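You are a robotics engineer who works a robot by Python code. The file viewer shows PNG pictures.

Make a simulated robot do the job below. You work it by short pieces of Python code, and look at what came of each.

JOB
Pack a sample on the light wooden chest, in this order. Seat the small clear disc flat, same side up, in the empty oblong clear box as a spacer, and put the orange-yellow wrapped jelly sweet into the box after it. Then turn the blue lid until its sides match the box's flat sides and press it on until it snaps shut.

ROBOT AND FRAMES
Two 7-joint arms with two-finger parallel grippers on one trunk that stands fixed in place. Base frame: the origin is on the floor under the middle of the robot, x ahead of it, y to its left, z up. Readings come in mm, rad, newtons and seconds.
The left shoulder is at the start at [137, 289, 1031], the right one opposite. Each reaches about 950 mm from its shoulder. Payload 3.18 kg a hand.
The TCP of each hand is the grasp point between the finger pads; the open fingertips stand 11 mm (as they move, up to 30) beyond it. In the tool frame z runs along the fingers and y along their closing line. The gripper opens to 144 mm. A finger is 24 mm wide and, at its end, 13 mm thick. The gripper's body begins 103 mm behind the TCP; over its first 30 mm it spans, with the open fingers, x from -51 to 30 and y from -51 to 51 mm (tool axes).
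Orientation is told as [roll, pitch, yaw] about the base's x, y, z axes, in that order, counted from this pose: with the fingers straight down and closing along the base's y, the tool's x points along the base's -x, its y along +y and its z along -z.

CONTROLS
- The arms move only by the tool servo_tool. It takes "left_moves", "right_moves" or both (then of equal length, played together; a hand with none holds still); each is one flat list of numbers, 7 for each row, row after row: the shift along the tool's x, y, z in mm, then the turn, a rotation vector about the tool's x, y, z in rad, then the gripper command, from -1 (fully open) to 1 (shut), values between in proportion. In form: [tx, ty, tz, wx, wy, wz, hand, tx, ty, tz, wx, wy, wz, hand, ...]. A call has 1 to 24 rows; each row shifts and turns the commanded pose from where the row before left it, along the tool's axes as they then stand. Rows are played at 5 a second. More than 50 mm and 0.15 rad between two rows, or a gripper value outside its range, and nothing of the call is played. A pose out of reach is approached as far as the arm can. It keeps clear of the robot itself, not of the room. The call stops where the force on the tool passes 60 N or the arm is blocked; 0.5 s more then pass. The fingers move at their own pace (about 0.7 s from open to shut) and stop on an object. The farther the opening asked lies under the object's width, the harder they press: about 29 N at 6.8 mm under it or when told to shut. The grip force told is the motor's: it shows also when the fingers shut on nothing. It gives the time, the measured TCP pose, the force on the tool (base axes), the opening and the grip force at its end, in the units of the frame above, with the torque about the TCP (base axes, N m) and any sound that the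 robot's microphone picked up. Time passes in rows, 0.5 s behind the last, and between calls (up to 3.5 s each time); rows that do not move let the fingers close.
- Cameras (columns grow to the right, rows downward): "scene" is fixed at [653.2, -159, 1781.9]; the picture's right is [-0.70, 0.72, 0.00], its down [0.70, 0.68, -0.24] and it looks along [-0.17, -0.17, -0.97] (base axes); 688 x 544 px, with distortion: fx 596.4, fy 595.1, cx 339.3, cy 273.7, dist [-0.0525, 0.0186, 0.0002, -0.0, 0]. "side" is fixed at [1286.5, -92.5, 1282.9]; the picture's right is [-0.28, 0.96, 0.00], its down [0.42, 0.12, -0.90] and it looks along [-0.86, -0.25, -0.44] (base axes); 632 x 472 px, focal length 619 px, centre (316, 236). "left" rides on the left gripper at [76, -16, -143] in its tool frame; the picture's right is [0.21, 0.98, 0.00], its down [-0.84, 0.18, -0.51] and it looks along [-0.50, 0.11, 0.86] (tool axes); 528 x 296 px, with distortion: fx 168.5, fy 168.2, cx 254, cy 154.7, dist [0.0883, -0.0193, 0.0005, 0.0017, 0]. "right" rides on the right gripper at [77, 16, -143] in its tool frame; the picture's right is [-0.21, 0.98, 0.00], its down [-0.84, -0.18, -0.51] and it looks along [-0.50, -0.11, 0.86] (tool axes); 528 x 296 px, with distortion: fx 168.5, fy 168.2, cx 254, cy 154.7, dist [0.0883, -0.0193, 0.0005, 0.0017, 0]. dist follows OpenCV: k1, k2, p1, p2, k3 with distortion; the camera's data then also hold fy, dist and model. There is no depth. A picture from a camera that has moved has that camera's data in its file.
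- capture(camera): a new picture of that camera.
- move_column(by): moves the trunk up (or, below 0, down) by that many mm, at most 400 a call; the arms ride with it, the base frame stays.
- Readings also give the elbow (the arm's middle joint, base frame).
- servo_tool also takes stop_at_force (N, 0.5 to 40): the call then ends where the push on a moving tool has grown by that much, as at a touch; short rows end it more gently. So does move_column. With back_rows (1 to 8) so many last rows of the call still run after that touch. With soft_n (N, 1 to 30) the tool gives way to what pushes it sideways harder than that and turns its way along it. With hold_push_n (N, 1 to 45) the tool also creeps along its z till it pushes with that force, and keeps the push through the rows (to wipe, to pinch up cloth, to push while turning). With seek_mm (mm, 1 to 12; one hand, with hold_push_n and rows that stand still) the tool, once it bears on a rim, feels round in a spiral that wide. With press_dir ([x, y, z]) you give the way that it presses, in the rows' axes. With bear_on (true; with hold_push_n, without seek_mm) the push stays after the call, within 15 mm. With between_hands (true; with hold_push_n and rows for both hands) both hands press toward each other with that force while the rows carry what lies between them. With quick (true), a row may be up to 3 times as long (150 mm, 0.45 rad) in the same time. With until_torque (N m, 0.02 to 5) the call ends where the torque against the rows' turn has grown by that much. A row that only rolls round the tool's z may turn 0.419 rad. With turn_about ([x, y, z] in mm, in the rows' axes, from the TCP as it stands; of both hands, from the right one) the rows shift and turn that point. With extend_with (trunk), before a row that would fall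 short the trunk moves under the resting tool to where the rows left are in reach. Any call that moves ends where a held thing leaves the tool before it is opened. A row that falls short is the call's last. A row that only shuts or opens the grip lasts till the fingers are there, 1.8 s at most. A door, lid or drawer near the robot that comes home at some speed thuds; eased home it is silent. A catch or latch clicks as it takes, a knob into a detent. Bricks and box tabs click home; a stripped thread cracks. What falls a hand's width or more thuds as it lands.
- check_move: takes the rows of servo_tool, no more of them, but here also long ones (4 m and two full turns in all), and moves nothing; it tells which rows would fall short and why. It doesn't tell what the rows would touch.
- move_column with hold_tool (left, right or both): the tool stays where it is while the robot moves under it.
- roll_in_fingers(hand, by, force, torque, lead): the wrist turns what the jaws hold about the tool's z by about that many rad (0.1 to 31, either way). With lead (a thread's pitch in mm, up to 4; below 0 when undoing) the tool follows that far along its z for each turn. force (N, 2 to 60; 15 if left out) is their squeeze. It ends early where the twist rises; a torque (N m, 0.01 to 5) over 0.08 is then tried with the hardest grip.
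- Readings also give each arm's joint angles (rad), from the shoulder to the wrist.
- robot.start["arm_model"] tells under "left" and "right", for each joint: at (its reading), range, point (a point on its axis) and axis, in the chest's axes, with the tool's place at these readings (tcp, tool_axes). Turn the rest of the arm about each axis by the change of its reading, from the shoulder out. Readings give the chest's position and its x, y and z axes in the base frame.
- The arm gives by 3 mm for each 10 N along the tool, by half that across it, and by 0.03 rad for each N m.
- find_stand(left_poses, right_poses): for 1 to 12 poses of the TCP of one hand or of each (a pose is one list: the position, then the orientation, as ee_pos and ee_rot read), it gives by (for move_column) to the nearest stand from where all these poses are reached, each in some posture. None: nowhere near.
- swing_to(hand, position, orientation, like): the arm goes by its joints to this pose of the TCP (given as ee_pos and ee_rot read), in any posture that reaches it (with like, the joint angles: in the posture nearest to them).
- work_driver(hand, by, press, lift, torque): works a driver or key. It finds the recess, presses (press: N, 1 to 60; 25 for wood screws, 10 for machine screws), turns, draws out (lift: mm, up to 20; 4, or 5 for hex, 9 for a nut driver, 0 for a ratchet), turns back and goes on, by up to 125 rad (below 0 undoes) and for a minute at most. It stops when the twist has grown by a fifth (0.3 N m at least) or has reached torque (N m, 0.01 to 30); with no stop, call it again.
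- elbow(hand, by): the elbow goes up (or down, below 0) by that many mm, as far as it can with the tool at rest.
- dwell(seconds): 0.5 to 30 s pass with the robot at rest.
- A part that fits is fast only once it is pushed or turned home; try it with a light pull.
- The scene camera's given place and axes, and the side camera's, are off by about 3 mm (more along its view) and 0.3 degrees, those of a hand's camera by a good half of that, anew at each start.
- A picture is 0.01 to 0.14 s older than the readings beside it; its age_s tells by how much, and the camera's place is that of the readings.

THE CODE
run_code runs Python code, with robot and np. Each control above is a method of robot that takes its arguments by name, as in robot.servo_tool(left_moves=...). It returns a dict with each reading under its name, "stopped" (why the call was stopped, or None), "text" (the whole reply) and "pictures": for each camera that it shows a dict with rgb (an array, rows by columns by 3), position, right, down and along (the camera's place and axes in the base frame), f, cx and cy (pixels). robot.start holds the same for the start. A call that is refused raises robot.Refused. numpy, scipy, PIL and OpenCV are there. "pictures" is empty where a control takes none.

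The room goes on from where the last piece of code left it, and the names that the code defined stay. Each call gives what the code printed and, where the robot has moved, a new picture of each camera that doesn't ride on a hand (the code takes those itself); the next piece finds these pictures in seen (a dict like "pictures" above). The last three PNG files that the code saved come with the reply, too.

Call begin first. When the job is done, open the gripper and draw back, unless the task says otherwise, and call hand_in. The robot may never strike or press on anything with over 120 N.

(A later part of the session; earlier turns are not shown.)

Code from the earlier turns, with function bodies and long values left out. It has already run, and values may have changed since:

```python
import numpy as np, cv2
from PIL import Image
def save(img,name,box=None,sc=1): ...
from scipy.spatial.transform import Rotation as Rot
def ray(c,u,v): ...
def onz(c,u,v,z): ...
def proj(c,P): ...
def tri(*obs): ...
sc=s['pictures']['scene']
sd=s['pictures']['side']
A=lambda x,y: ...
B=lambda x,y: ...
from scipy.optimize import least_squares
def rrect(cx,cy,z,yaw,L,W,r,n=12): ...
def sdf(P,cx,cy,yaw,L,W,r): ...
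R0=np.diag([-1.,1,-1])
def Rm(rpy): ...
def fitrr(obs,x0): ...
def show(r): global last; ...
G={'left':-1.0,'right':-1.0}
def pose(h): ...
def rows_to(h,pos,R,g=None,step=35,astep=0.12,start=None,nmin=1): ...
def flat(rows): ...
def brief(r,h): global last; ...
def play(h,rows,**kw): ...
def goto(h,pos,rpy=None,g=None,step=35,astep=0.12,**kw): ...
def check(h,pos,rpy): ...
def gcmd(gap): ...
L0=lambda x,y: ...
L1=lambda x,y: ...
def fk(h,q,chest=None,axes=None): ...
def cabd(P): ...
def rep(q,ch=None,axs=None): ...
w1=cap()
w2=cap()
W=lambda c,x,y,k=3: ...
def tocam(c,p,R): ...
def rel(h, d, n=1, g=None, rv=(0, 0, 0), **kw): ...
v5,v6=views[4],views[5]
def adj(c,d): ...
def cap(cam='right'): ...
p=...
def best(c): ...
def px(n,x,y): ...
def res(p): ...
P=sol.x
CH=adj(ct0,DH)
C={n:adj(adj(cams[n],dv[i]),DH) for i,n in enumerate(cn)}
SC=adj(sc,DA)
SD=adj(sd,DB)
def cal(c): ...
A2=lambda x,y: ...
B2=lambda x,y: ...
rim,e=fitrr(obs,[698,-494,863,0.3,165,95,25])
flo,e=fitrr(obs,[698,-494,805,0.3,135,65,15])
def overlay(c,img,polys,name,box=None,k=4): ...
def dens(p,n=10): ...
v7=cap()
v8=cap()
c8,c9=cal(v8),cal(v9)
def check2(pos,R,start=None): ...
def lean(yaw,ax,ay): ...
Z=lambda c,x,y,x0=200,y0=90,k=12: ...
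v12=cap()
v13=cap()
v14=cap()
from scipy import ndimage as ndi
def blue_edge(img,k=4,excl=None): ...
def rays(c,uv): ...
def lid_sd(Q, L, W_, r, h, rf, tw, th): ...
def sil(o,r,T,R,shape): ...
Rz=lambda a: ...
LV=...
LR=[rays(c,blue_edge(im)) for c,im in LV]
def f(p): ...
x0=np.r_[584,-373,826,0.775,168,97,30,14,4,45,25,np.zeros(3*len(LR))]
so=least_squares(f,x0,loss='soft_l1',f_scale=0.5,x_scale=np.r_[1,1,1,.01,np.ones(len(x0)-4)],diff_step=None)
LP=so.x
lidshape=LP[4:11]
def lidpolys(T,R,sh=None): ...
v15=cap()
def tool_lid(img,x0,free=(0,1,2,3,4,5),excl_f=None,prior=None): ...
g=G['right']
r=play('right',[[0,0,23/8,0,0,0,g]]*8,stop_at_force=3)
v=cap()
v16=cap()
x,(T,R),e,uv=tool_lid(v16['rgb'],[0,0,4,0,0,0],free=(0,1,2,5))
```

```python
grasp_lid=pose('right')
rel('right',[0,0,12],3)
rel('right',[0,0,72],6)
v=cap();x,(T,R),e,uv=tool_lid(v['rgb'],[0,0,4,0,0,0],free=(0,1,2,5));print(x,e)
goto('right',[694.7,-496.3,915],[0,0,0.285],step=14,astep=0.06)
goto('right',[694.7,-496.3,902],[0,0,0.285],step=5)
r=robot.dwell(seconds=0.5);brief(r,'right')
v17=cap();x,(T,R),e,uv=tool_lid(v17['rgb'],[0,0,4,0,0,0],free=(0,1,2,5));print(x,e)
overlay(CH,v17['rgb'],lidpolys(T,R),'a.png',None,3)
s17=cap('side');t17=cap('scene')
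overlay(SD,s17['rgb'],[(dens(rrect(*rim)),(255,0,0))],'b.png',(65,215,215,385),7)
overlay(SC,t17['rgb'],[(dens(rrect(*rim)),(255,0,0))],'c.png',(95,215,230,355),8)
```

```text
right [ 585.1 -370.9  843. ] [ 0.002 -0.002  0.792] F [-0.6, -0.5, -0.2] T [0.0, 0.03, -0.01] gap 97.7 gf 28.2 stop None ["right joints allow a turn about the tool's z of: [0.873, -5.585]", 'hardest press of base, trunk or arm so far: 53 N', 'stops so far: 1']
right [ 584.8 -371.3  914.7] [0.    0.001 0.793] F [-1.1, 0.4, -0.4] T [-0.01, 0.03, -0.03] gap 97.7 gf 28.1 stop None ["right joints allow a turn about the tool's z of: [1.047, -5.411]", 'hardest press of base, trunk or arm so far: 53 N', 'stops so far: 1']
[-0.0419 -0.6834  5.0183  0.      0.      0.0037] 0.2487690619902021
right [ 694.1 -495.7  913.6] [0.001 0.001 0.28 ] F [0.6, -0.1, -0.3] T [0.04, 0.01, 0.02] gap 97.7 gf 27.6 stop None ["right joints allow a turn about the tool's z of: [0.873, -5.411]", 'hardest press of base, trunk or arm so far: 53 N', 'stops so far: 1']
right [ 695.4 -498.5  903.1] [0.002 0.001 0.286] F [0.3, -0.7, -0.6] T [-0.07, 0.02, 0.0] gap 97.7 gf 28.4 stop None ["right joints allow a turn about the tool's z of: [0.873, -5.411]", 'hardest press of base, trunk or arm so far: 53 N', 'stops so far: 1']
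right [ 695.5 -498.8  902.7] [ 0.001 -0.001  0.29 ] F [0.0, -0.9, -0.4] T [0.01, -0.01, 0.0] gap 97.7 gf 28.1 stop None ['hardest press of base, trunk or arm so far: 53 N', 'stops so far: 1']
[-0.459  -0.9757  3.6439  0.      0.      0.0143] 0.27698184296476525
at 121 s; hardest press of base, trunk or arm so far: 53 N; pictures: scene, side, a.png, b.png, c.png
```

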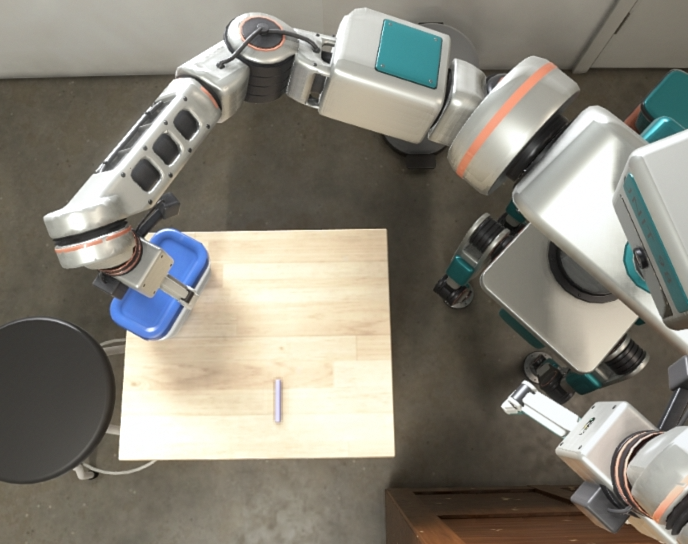

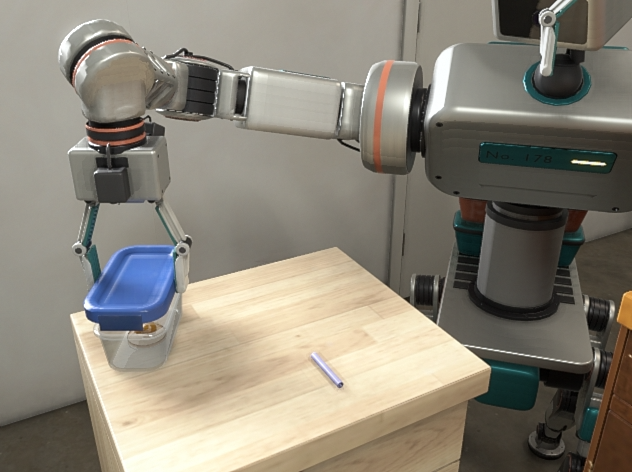

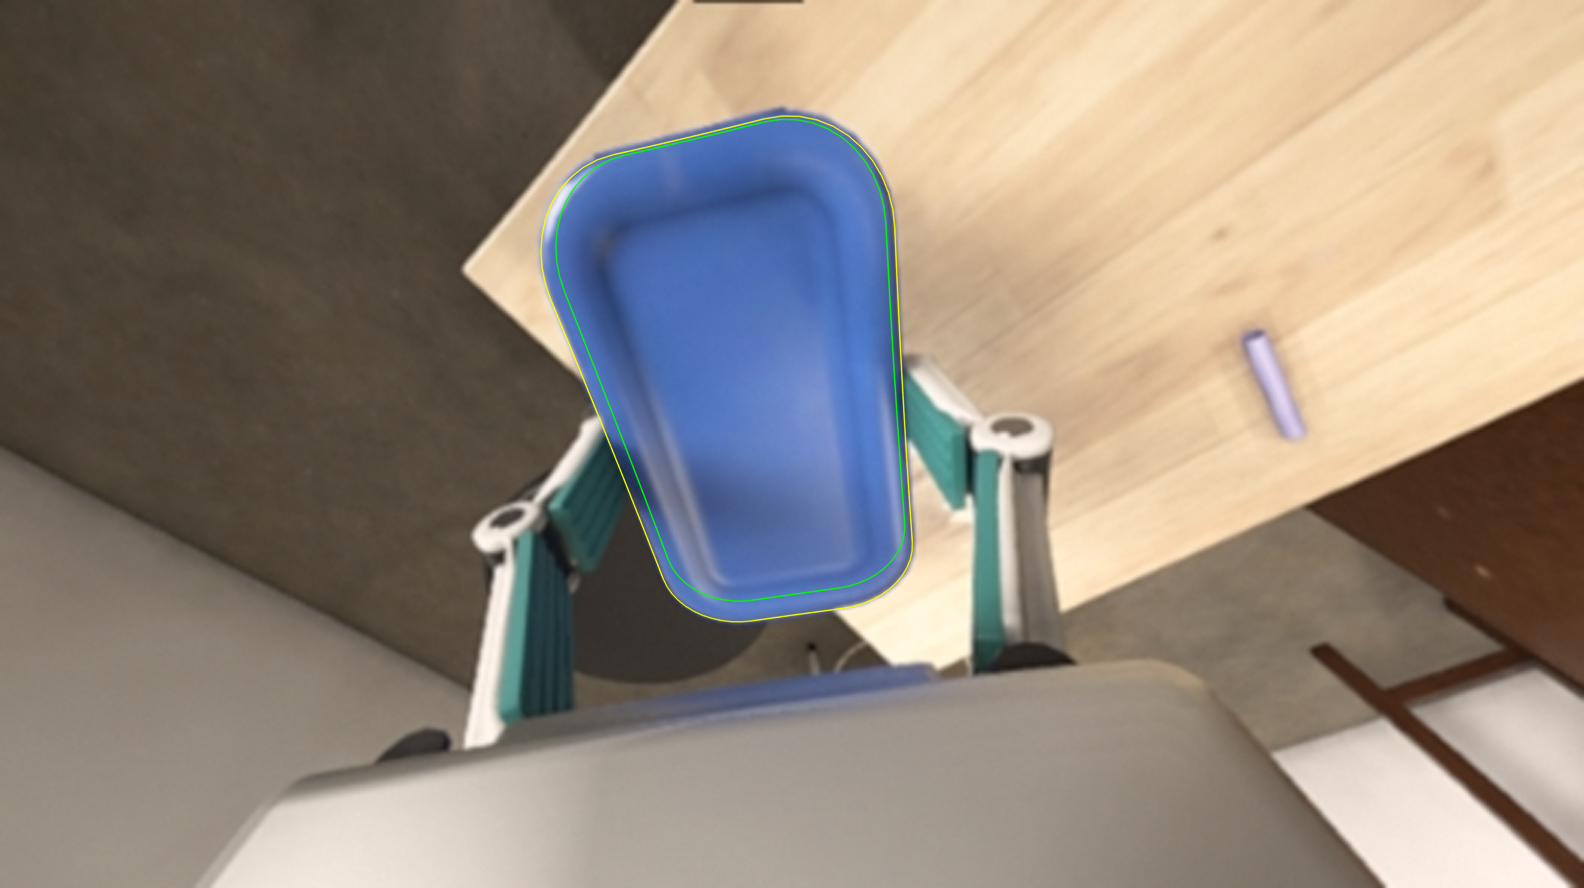

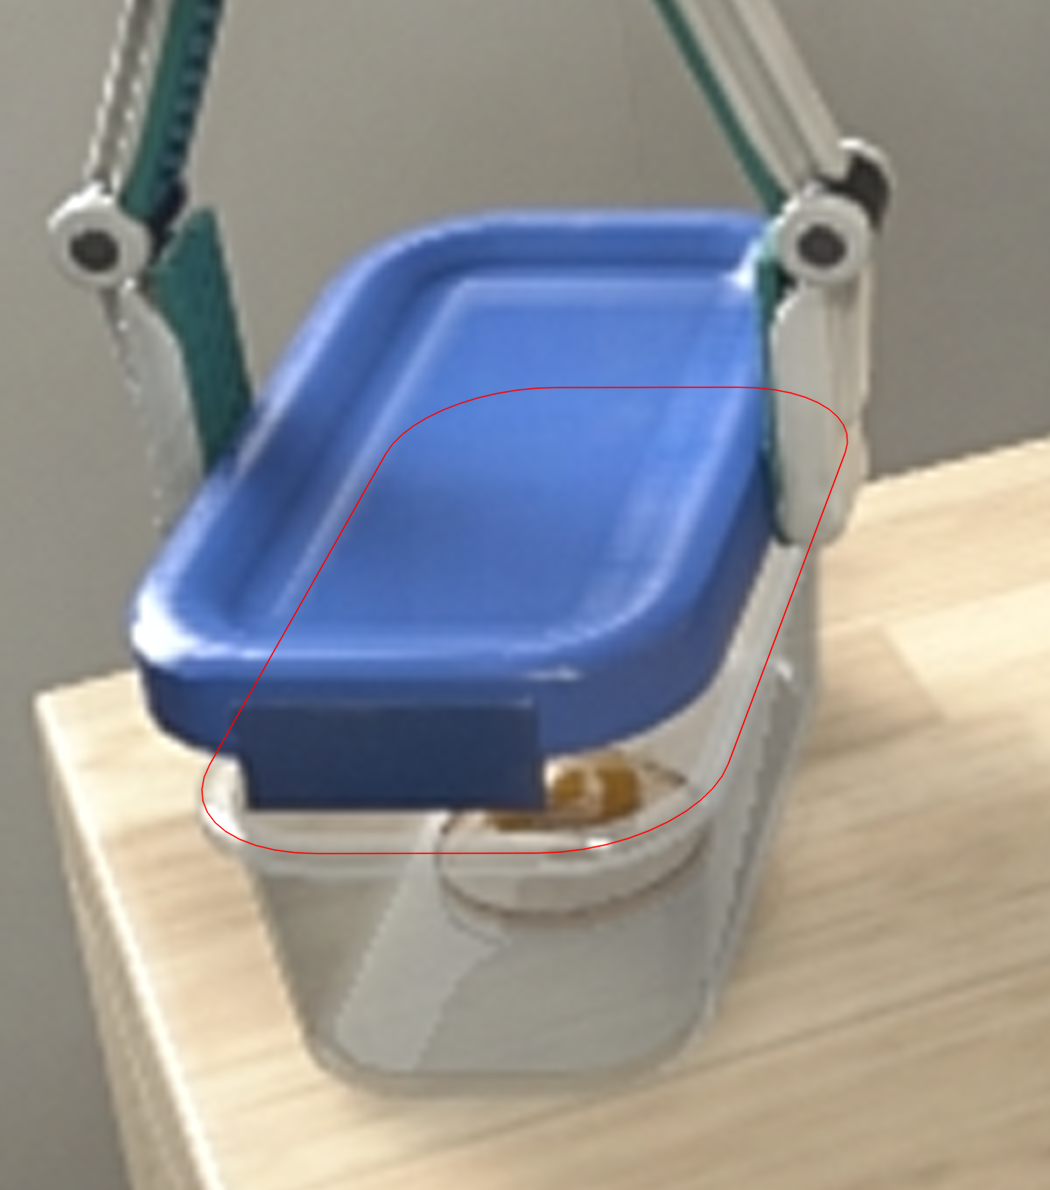

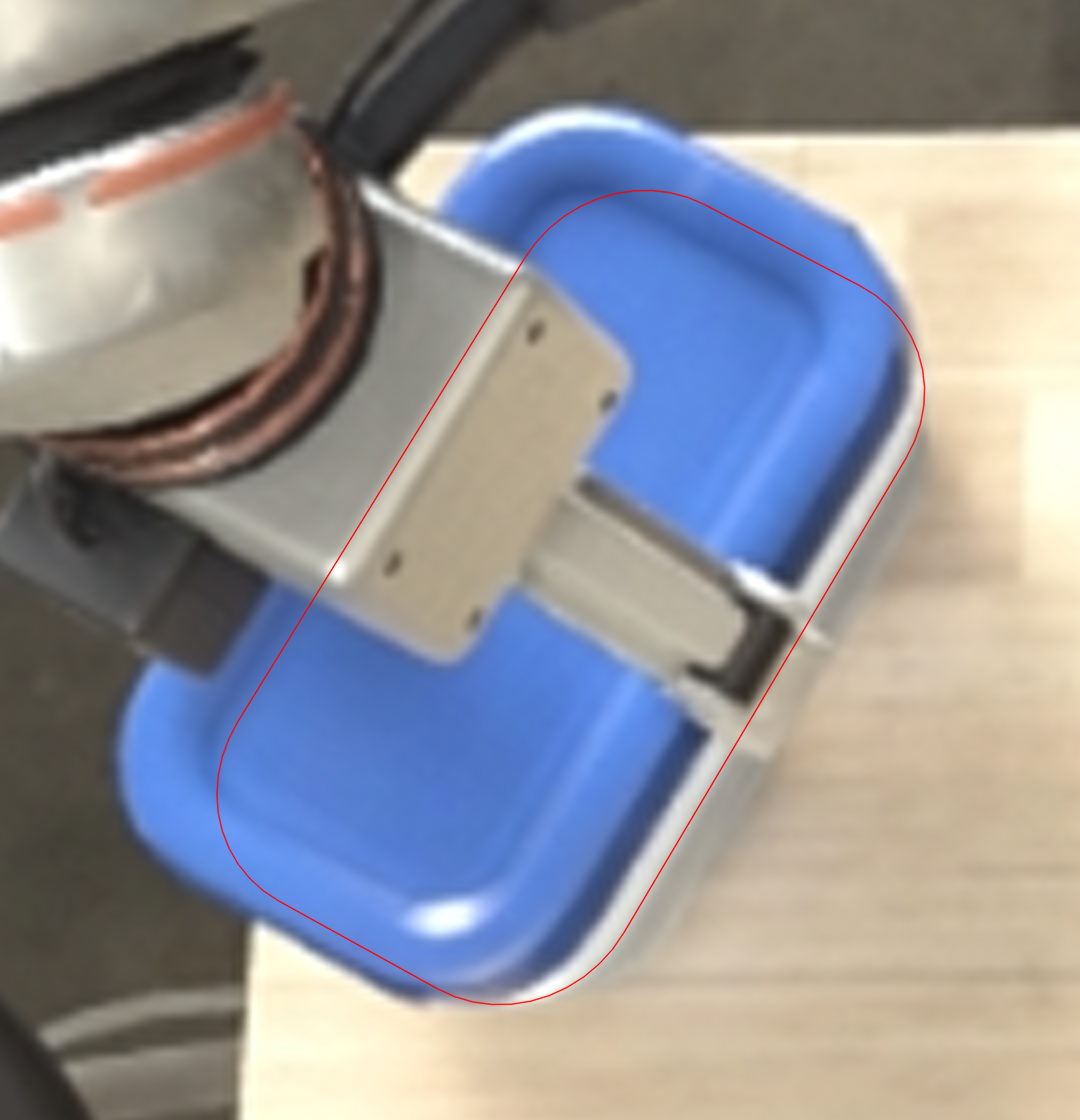

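```python
ZT=800.
TC=P[18:30].reshape(4,3)[:,:2]  # BL,TL,BR,TR
def gray(img): return cv2.cvtColor(img,cv2.COLOR_RGB2GRAY).astype(np.float32)
def samp(g,uv): return ndi.map_coordinates(g,[uv[:,1],uv[:,0]],order=1,mode='nearest')
def blue_mask(img,d=4):
    f=img.astype(int);return ndi.binary_dilation((f[...,2]-f[...,0])>8,iterations=d)
def grip_mask(gap):
    m=np.zeros((296,528),np.uint8)
    for sg in(-1,1):
        pts=[[x,sg*(gap/2+y),z] for x in(-17,19) for y in(-3,18) for z in (-25,26)]+[[x,sg*(gap/2+y),-35] for x in(-20,22) for y in(-3,32)]
        cv2.fillConvexPoly(m,cv2.convexHull(proj(CH,pts).astype(np.int32)),1)
        pts=[[x,sg*(gap/2+y),-30] for x in(-20,22) for y in(-3,32)]+[[x,sg*y,-100] for x in(-20,22) for y in(15,62)]
        cv2.fillConvexPoly(m,cv2.convexHull(proj(CH,pts).astype(np.int32)),1)
    m[212:]=1;m[:4]=1;m[:,:4]=1;m[:,-4:]=1
    return m>0
def wshift(c,d):
    # base-frame shift, and base-frame turn about the camera
    e=dict(c);R=Rot.from_rotvec(d[3:]).as_matrix();e['position']=np.array(c['position'])+d[:3]
    for k in('right','down','along'): e[k]=R@np.array(c[k])
    return e
def hp(img):
    g=np.log(gray(img)+25);return ndi.gaussian_filter(g,0.9)-ndi.gaussian_filter(g,3)
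gx,gy=np.meshgrid(np.arange(350,950,1.5),np.arange(-650,-40,1.5));GP=np.c_[gx.ravel(),gy.ravel(),np.full(gx.size,ZT)]
poly=TC[[0,1,3,2]].astype(np.float32)
from matplotlib.path import Path
cen=poly.mean(0);GP=GP[Path(cen+(poly-cen)*1.02).contains_points(GP[:,:2])]
def valid(c,v,boxmask=True):
    m=grip_mask(v['gap'])|blue_mask(v['rgb'],6)
    mm=np.zeros(m.shape,np.uint8)
    cv2.fillConvexPoly(mm,cv2.convexHull(np.r_[proj(c,rrect(*rim)),proj(c,rrect(*flo))].astype(np.int32)),1)
    m|=ndi.binary_dilation(mm>0,iterations=5)
    uv=proj(c,GP);dz=(GP-c['position'])@c['along']
    ang=dz/np.linalg.norm(GP-c['position'],axis=1)
    ok=(uv[:,0]>4)&(uv[:,0]<523)&(uv[:,1]>4)&(uv[:,1]<291)&(ang>0.55)
    ok[ok]=~m[uv[ok,1].round().astype(int),uv[ok,0].round().astype(int)]
    return ok
def register(v,vref,cref):
    c=cal(v);ok=valid(c,v)&valid(cref,vref);Q=GP[ok]
    ref=samp(hp(vref['rgb']),proj(cref,Q));g=hp(v['rgb'])
    sg=np.array([1.5,1.5,1.5,.002,.002,.002])
    f=lambda d:np.r_[(samp(g,proj(wshift(c,d*sg),Q))-ref)/0.02,d*1.5]
    so=least_squares(f,np.zeros(6),loss='soft_l1',diff_step=None,jac=lambda d:np.stack([(f(d+0.1*e)-f(d-0.1*e))/0.2 for e in np.eye(6)],1))
    return wshift(c,so.x*sg),so.x*sg,len(Q),np.std(f(np.zeros(6))),np.std(so.fun)
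c14=cal(v14)
c17,d,n,e0,e1=register(v17,v14,c14);print(d,n,e0,e1)
def tcp_from(c):
    Mw=np.array([c['right'],c['down'],c['along']]).T;Mt=np.array([CH['right'],CH['down'],CH['along']]).T
    R=Mw@Mt.T;return c['position']-R@CH['position'],R
rpy=lambda R:Rot.from_matrix(R@R0.T).as_euler('xyz')
p,R=tcp_from(c17);print('tcp now',p,rpy(R))
p,R=tcp_from(c14);print('tcp ref',p,rpy(R))
for vv in (v13,v7,v12):
    cc,d,n,e0,e1=register(vv,v14,c14);vv['reg']=cc;print(d,n,e0,e1)
dd=np.abs(v17['rgb'].astype(int)-v16['rgb'].astype(int)).astype(np.uint8)
mix=np.stack([v16['rgb'][...,2],v17['rgb'][...,2],v17['rgb'][...,2]],-1)
mix=np.stack([v16['rgb'][...,0],v17['rgb'][...,0],v17['rgb'][...,0]],-1)
save(mix,'a.png',(150,20,360,220),6)
# rectified rim-plane view of the reference
def rect(c,img,z,cx=694.7,cy=-496.5,yaw=0.283,k=7,hl=95,hw=60):
    u,v=np.meshgrid(np.arange(-hl,hl,1/k),np.arange(-hw,hw,1/k))
    Q=np.c_[cx+u.ravel()*np.cos(yaw)+v.ravel()*np.sin(yaw),cy+u.ravel()*np.sin(yaw)-v.ravel()*np.cos(yaw),np.full(u.size,z)]
    uv=proj(c,Q).reshape(u.shape+(2,)).astype(np.float32)
    return cv2.remap(img,uv[...,0],uv[...,1],cv2.INTER_CUBIC)
def guides(im,k=7,hl=95,hw=60):
    im=im.copy()
    for a in(-80,80): im[::6,int((a+hl)*k)]=(255,0,0)
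    for a in(-45,45): im[int((a+hw)*k),::6]=(255,0,0)
    return im
Image.fromarray(np.vstack([guides(rect(c14,v14['rgb'],860)),guides(rect(v13['reg'],v13['rgb'],860))])).save('b.png')
Image.fromarray(np.vstack([guides(rect(SC,sc['rgb'],860)),guides(rect(SD,sd['rgb'],860))])).save('c.png')
```

```text
Traceback (most recent call last):
  File "code46", line 26, in <module>
    from matplotlib.path import Path
ModuleNotFoundError: No module named 'matplotlib'
at 121 s; hardest press of base, trunk or arm so far: 53 N; pictures: none, as the robot has not moved
```

```python
cen=poly.mean(0);pl=(cen+(poly-cen)*1.02).astype(np.float32)
GP=GP[[cv2.pointPolygonTest(pl,(float(a),float(b)),False)>0 for a,b,_ in GP]]
def valid(c,v,boxmask=True):
    m=grip_mask(v['gap'])|blue_mask(v['rgb'],6)
    mm=np.zeros(m.shape,np.uint8)
    cv2.fillConvexPoly(mm,cv2.convexHull(np.r_[proj(c,rrect(*rim)),proj(c,rrect(*flo))].astype(np.int32)),1)
    m|=ndi.binary_dilation(mm>0,iterations=5)
    uv=proj(c,GP);dz=(GP-c['position'])@c['along']
    ang=dz/np.linalg.norm(GP-c['position'],axis=1)
    ok=(uv[:,0]>4)&(uv[:,0]<523)&(uv[:,1]>4)&(uv[:,1]<291)&(ang>0.55)
    ok[ok]=~m[uv[ok,1].round().astype(int),uv[ok,0].round().astype(int)]
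    return ok
def register(v,vref,cref):
    c=cal(v);ok=valid(c,v)&valid(cref,vref);Q=GP[ok]
    ref=samp(hp(vref['rgb']),proj(cref,Q));g=hp(v['rgb'])
    sg=np.array([1.5,1.5,1.5,.002,.002,.002])
    f=lambda d:np.r_[(samp(g,proj(wshift(c,d*sg),Q))-ref)/0.02,d*1.5]
    so=least_squares(f,np.zeros(6),loss='soft_l1',max_nfev=30,jac=lambda d:np.stack([(f(d+0.1*e)-f(d-0.1*e))/0.2 for e in np.eye(6)],1))
    return wshift(c,so.x*sg),so.x*sg,len(Q),np.std(f(np.zeros(6))),np.std(so.fun)
c14=cal(v14)
c17,d,n,e0,e1=register(v17,v14,c14);print(d,n,e0,e1)
def tcp_from(c):
    Mw=np.array([c['right'],c['down'],c['along']]).T;Mt=np.array([CH['right'],CH['down'],CH['along']]).T
    R=Mw@Mt.T;return c['position']-R@CH['position'],R
rpy=lambda R:Rot.from_matrix(R@R0.T).as_euler('xyz')
p,R=tcp_from(c17);print('tcp now',p,rpy(R))
p,R=tcp_from(c14);print('tcp ref',p,rpy(R))
for vv in (v13,v7,v12):
    cc,d,n,e0,e1=register(vv,v14,c14);vv['reg']=cc;print(d,n,e0,e1)
mix=np.stack([v16['rgb'][...,0],v17['rgb'][...,0],v17['rgb'][...,0]],-1)
save(mix,'a.png',(150,20,360,220),6)
def rect(c,img,z,cx=694.7,cy=-496.5,yaw=0.283,k=7,hl=95,hw=60):
    u,v=np.meshgrid(np.arange(-hl,hl,1/k),np.arange(-hw,hw,1/k))
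    Q=np.c_[cx+u.ravel()*np.cos(yaw)+v.ravel()*np.sin(yaw),cy+u.ravel()*np.sin(yaw)-v.ravel()*np.cos(yaw),np.full(u.size,z)]
    uv=proj(c,Q).reshape(u.shape+(2,)).astype(np.float32)
    return cv2.remap(img,uv[...,0],uv[...,1],cv2.INTER_CUBIC)
def guides(im,k=7,hl=95,hw=60):
    im=im.copy()
    for a in(-80,80): im[::3,int((a+hl)*k)]=(255,0,0)
    for a in(-45,45): im[int((a+hw)*k),::3]=(255,0,0)
    return im
Image.fromarray(np.vstack([guides(rect(c14,v14['rgb'],860)),guides(rect(v13['reg'],v13['rgb'],860))])).save('b.png')
Image.fromarray(np.vstack([guides(rect(SC,sc['rgb'],860)),guides(rect(SD,sd['rgb'],860))])).save('c.png')
```

```text
[ 0.1561  0.4188 -1.3426  0.0026 -0.0019 -0.0004] 11973 1.7298930269992172 0.42917369090273705
tcp now [ 696.2967 -498.4057  901.8094] [ 0.0012 -0.0014  0.2881]
tcp ref [ 704.3043 -493.2098  917.0243] [0.0026 0.0013 0.2826]
[-3.3369  1.6214  3.3215 -0.0064 -0.0175  0.0014] 5197 2.068232620929762 1.4412316877587508
[-0.2016  0.3815  1.2868 -0.0039 -0.0087  0.0043] 5914 2.199451564264844 1.4278976581334035
[ 0.1314  0.1794  0.1588 -0.0014 -0.0039  0.0023] 5062 1.8470835604435158 1.4001273193673232
at 121 s; hardest press of base, trunk or arm so far: 53 N; pictures: a.png, b.png, c.png
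```

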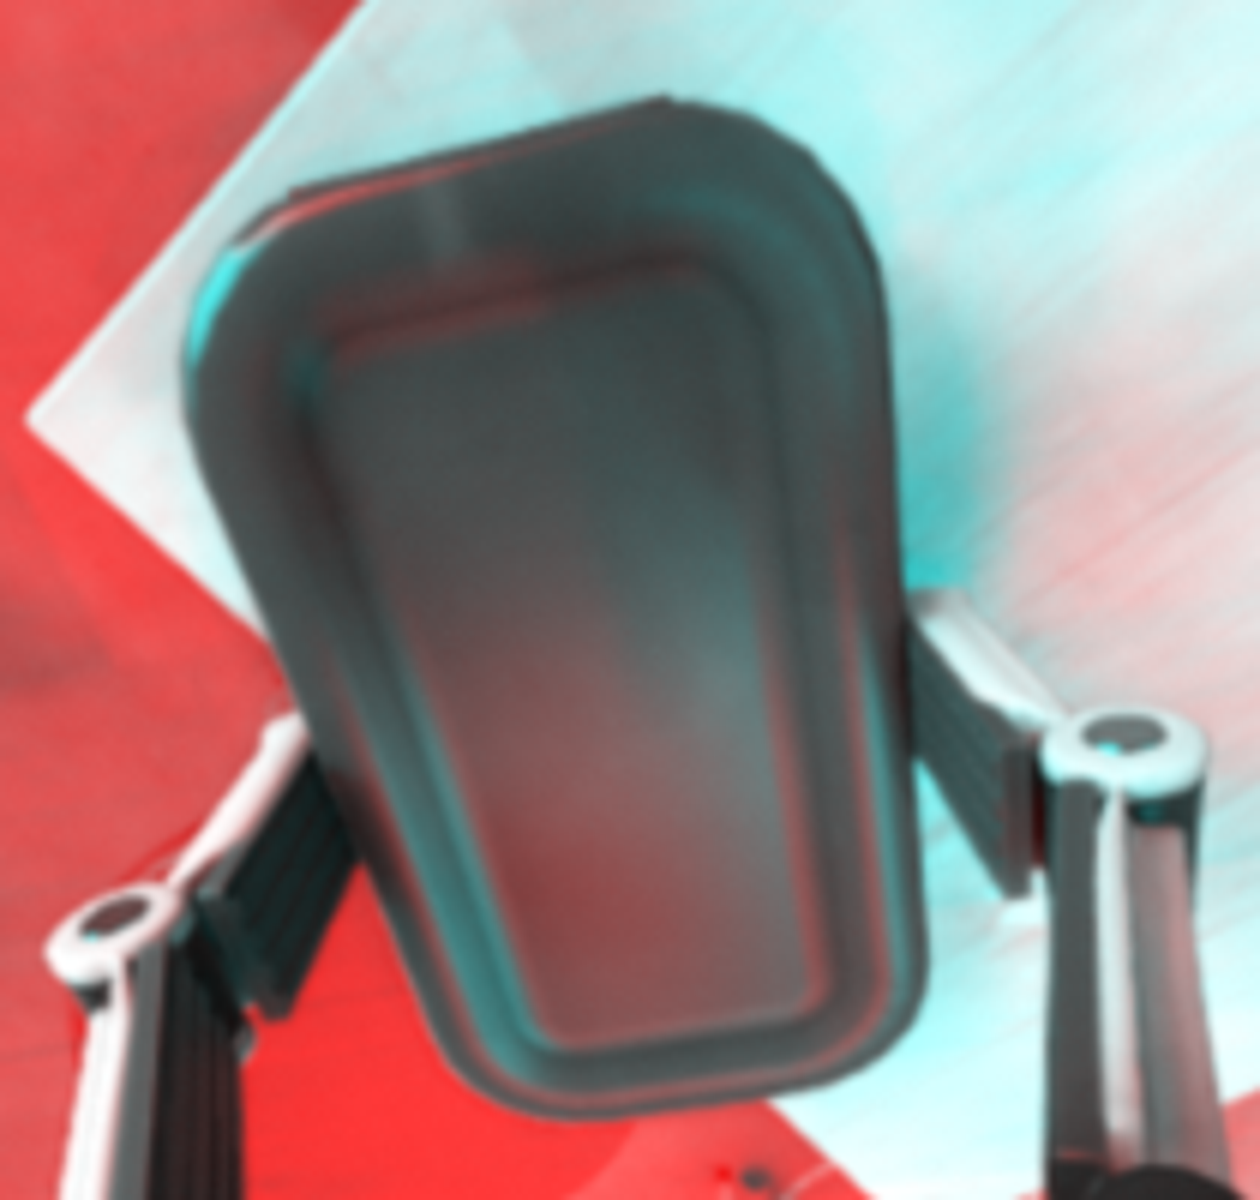

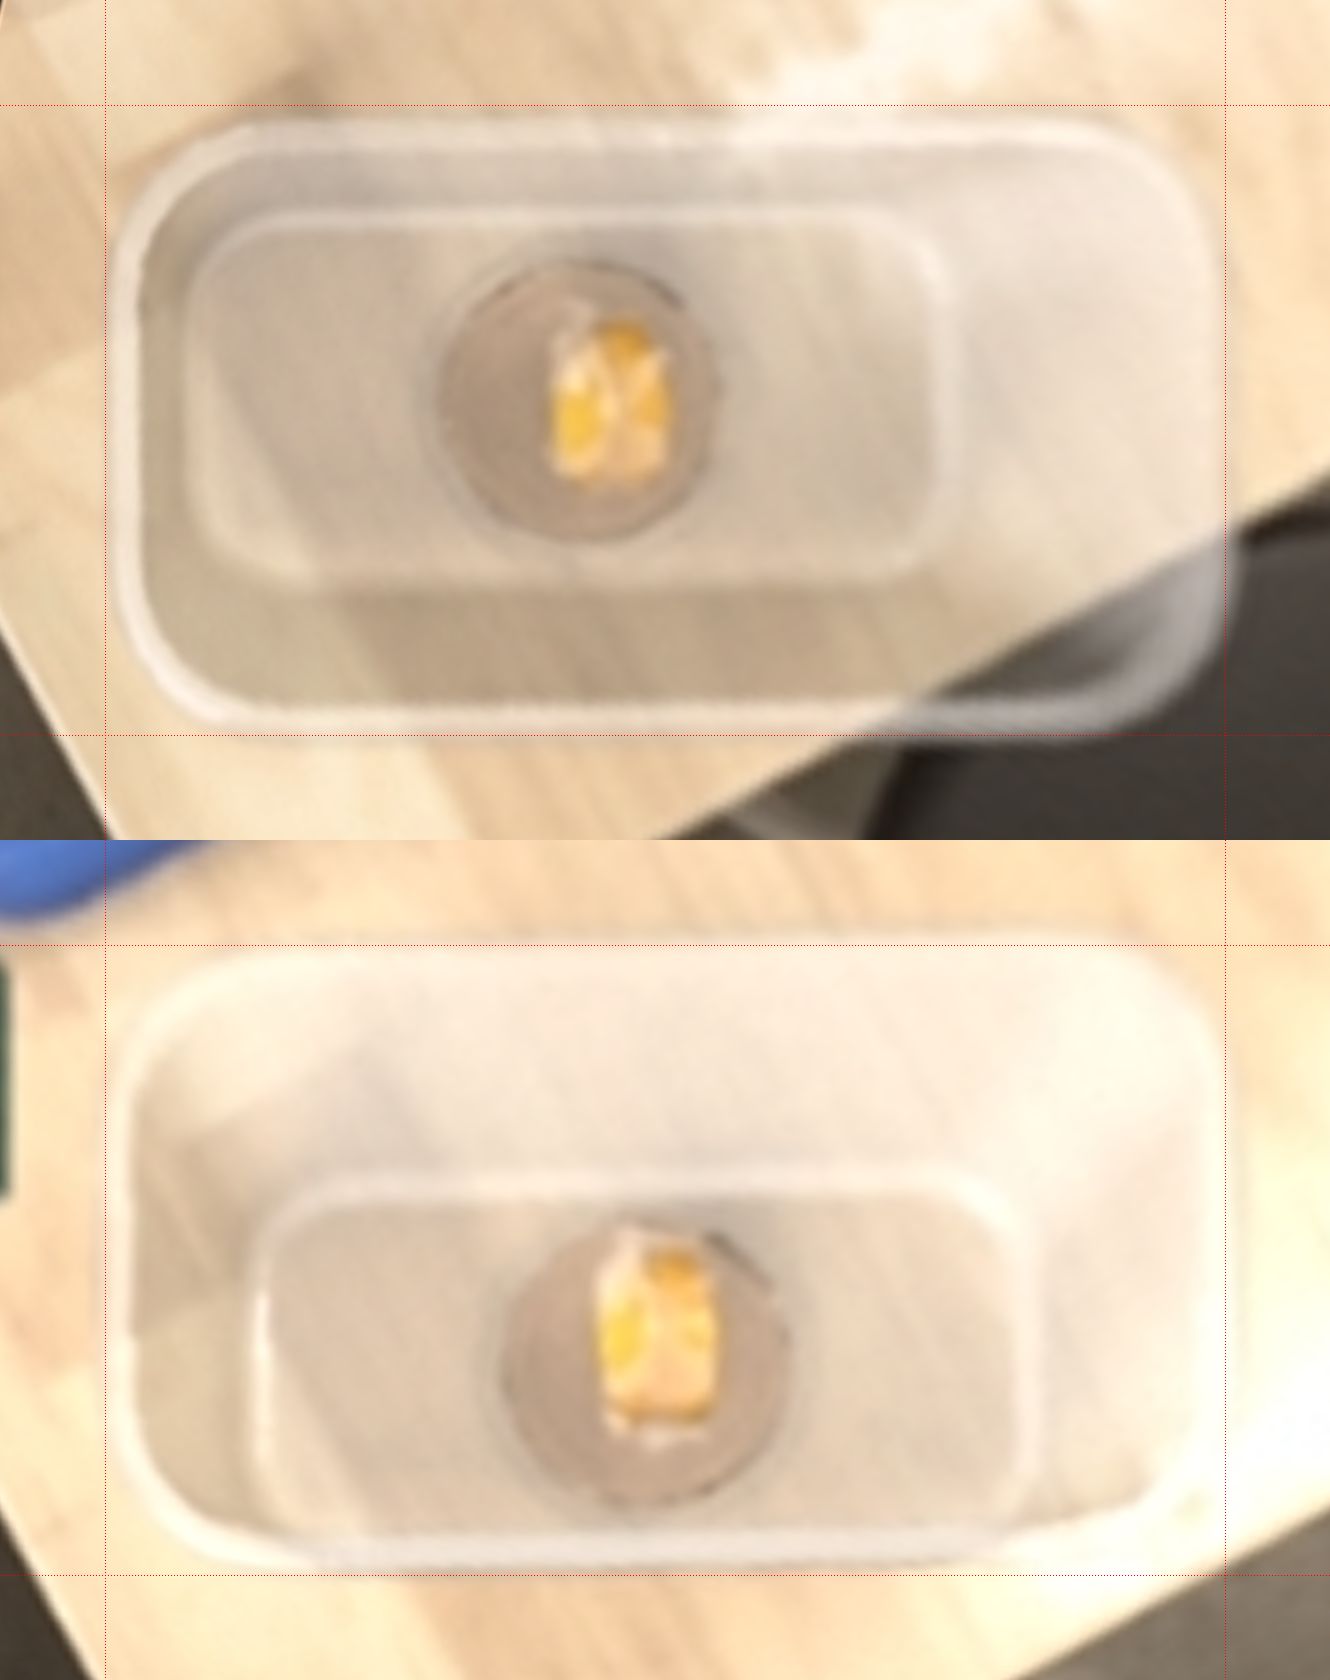

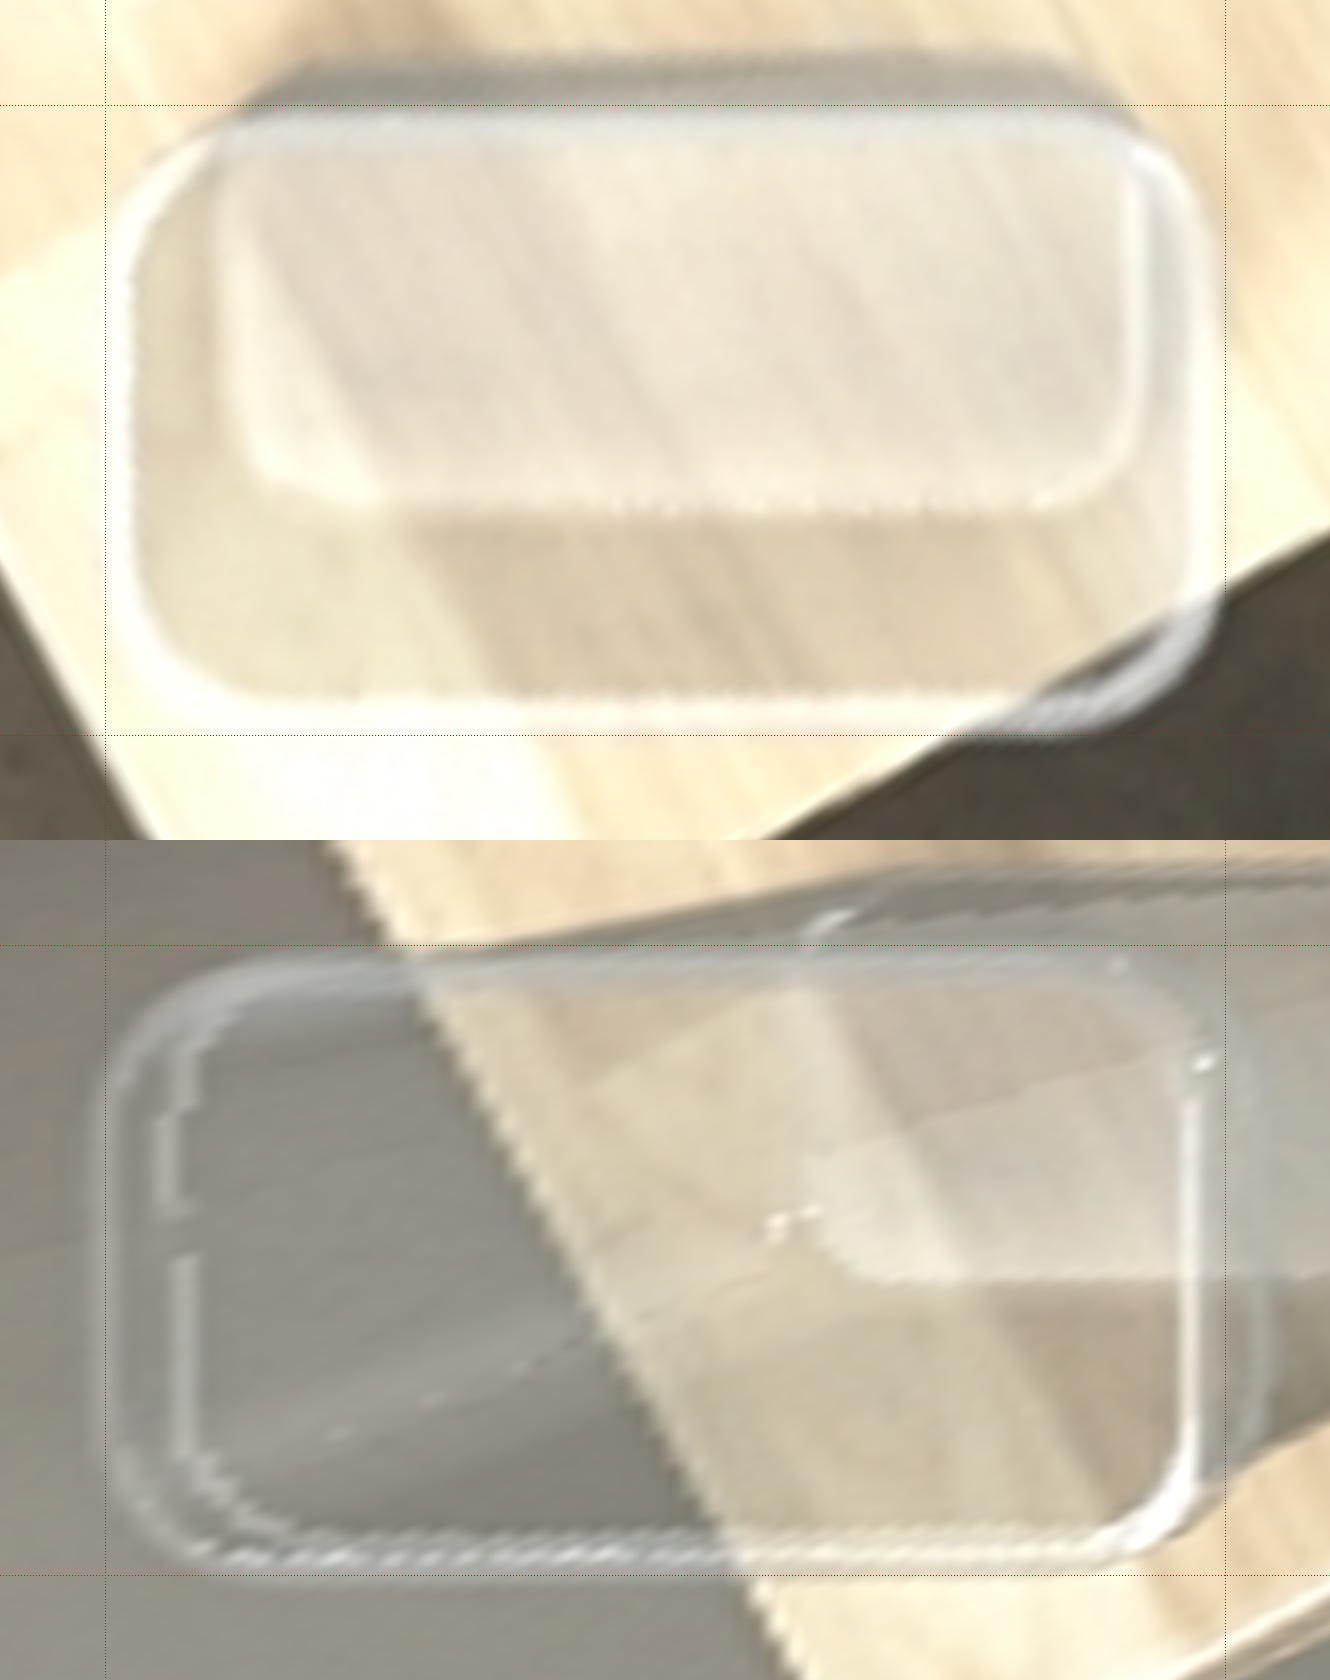

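```python
BOX=np.array([695.8,-497.0]);BYAW=0.284
LT=np.array([0.3,-0.4,5.2])
def state(tag=''):
    v=cap();c,d,n,e0,e1=register(v,v14,c14);p,R=tcp_from(c);Lc=p+R@LT
    err=Lc[:2]-BOX;u=np.array([np.cos(BYAW),np.sin(BYAW)]);w=np.array([-u[1],u[0]])
    print(tag,'tcp',p.round(2),'rpy',rpy(R),'lid err base',err.round(2),'along/across',round(err@u,2),round(err@w,2),'yaw err',round(rpy(R)[2]-0.003-BYAW,4),'fit',round(e1,2))
    return v,p,R,Lc,err
rel('right',[-0.3,1.9,-6],4,rv=(0,0,-0.001),stop_at_force=2.5)
r=robot.dwell(seconds=0.5);brief(r,'right')
v18,p,R,Lc,err=state()
s18=cap('side');t18=cap('scene')
overlay(SD,s18['rgb'],[(dens(rrect(*rim)),(255,0,0))]+lidpolys(Lc,R@R0),'b.png',(75,235,205,375),9)
overlay(SC,t18['rgb'],lidpolys(Lc,R@R0),'c.png',(95,215,230,355),8)
```

```text
right [ 694.7 -496.2  896.1] [ 0.001 -0.001  0.29 ] F [-0.4, -0.9, -0.3] T [0.01, -0.02, 0.01] gap 97.7 gf 28.4 stop None ["right joints allow a turn about the tool's z of: [0.873, -5.411]", 'hardest press of base, trunk or arm so far: 53 N', 'stops so far: 1']
right [ 694.8 -495.7  895.9] [ 0.001 -0.001  0.29 ] F [0.5, 0.4, -0.7] T [0.01, -0.01, -0.01] gap 97.7 gf 28.4 stop None ['hardest press of base, trunk or arm so far: 53 N', 'stops so far: 1']
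 tcp [ 695.65 -496.49  895.7 ] rpy [ 0.0009 -0.0011  0.2884] lid err base [-0.32  0.04] along/across -0.3 0.13 yaw err 0.0014 fit 0.44
at 123 s; hardest press of base, trunk or arm so far: 53 N; pictures: scene, side, b.png, c.png
```

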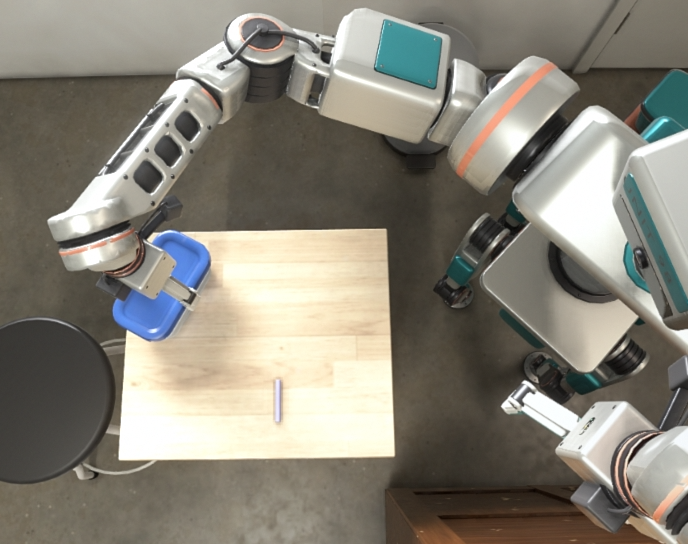

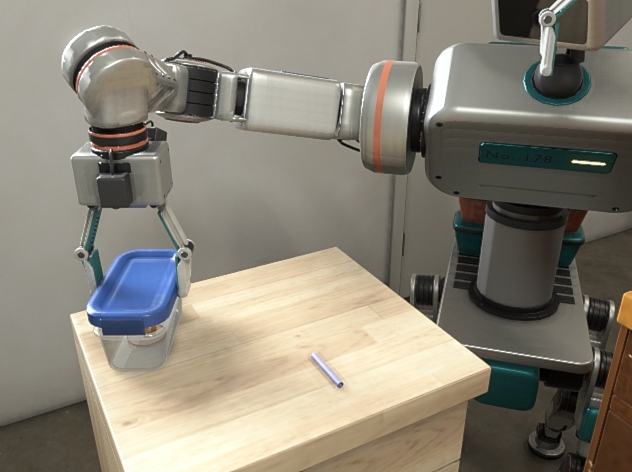

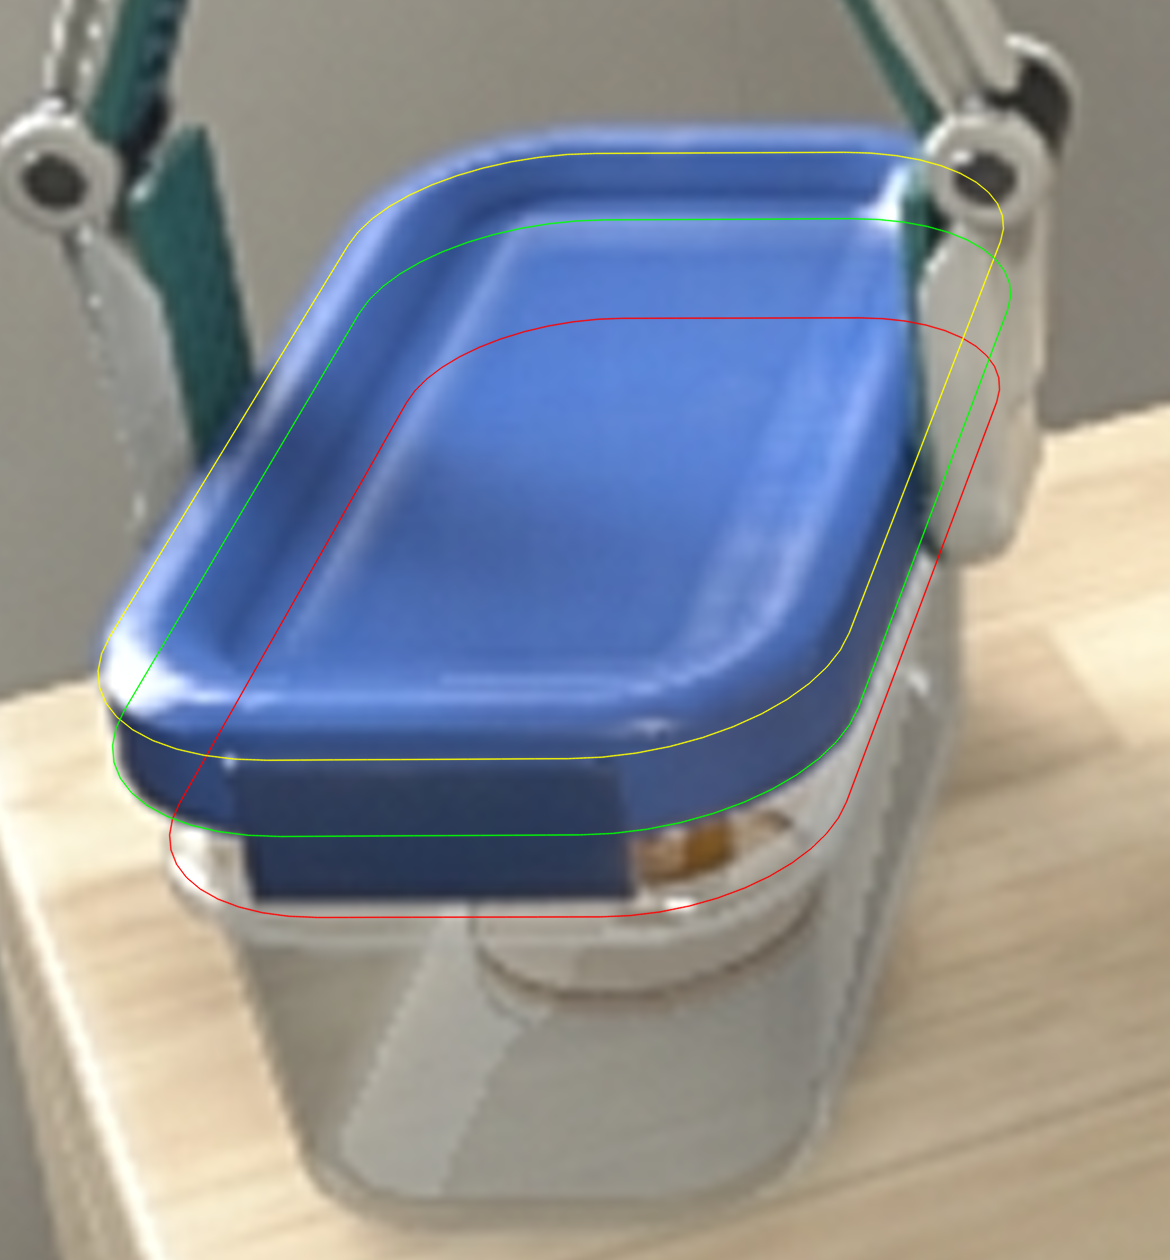

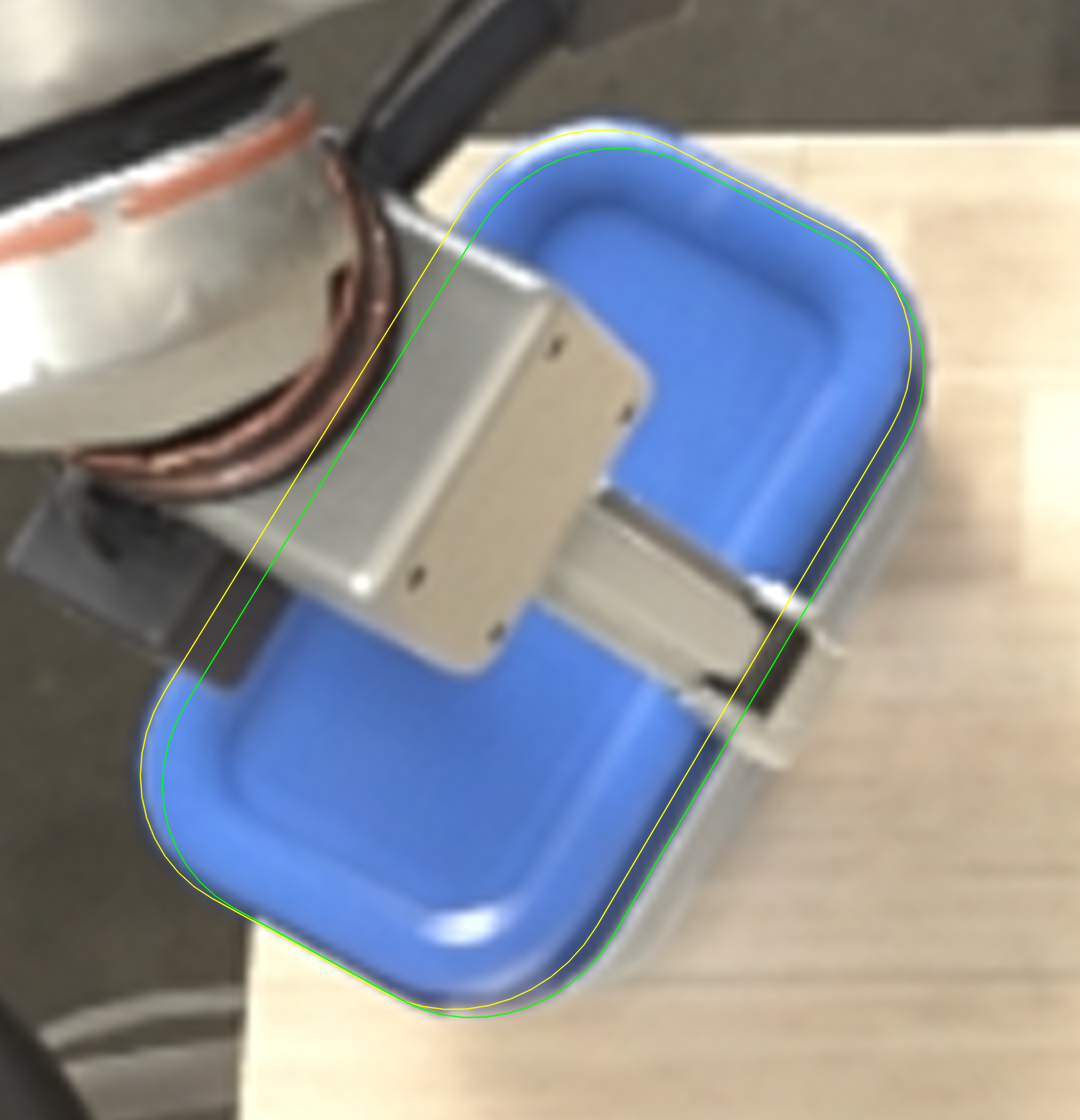

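```python
r=rel('right',[0.2,0,-12],12,stop_at_force=3)
v19,p,R,Lc,err=state()
if not r['stopped']:
    r=rel('right',[-err[0]*0.7,-err[1]*0.7,-18],22,stop_at_force=4)
    r=robot.dwell(seconds=0.5);brief(r,'right');print(r['right_mean force'])
    v19,p,R,Lc,err=state()
s18=cap('side')
overlay(SD,s18['rgb'],[(dens(rrect(*rim)),(255,0,0))]+lidpolys(Lc,R@R0),'b.png',(75,235,205,375),9)
save(s18['rgb'],'a.png',(75,245,205,380),9)
```

```text
right [ 695.7 -495.4  884.9] [ 0.001 -0.001  0.29 ] F [-0.6, -0.1, 0.0] T [0.03, -0.01, 0.02] gap 97.7 gf 28.3 stop None ["right joints allow a turn about the tool's z of: [0.873, -5.411]", 'hardest press of base, trunk or arm so far: 53 N', 'stops so far: 1']
 tcp [ 695.97 -496.14  884.82] rpy [0.0004 0.0005 0.2886] lid err base [-0.    0.39] along/across 0.11 0.38 yaw err 0.0016 fit 0.5
right [ 695.6 -495.7  882.1] [-0.001  0.001  0.29 ] F [-0.4, -1.3, 1.1] T [-0.03, -0.02, 0.03] gap 97.7 gf 27.7 stop stopped in row 7 (right hand): the force on the tool changed by as much as was asked; the commanded pose now lies on the row's line, as far along as the tool got ["right joints allow a turn about the tool's z of: [0.873, -5.411]", 'hardest press of base, trunk or arm so far: 53 N', 'stops so far: 1', "stopped in row 7 (right hand): the force on the tool changed by as much as was asked; the commanded pose now lies on the row's line, as far along as the tool got"]
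right [ 695.6 -495.7  882.2] [-0.001 -0.001  0.29 ] F [-0.5, 0.0, 1.2] T [-0.04, 0.02, 0.01] gap 97.7 gf 28.9 stop None ['hardest press of base, trunk or arm so far: 53 N', 'stops so far: 1']
[-0.22, 0.17, 0.69]
 tcp [ 695.9  -496.14  881.91] rpy [-0.0002  0.0002  0.2888] lid err base [-0.07  0.39] along/across 0.04 0.39 yaw err 0.0018 fit 0.52
at 128 s; hardest press of base, trunk or arm so far: 53 N; pictures: scene, side, b.png, a.png
```

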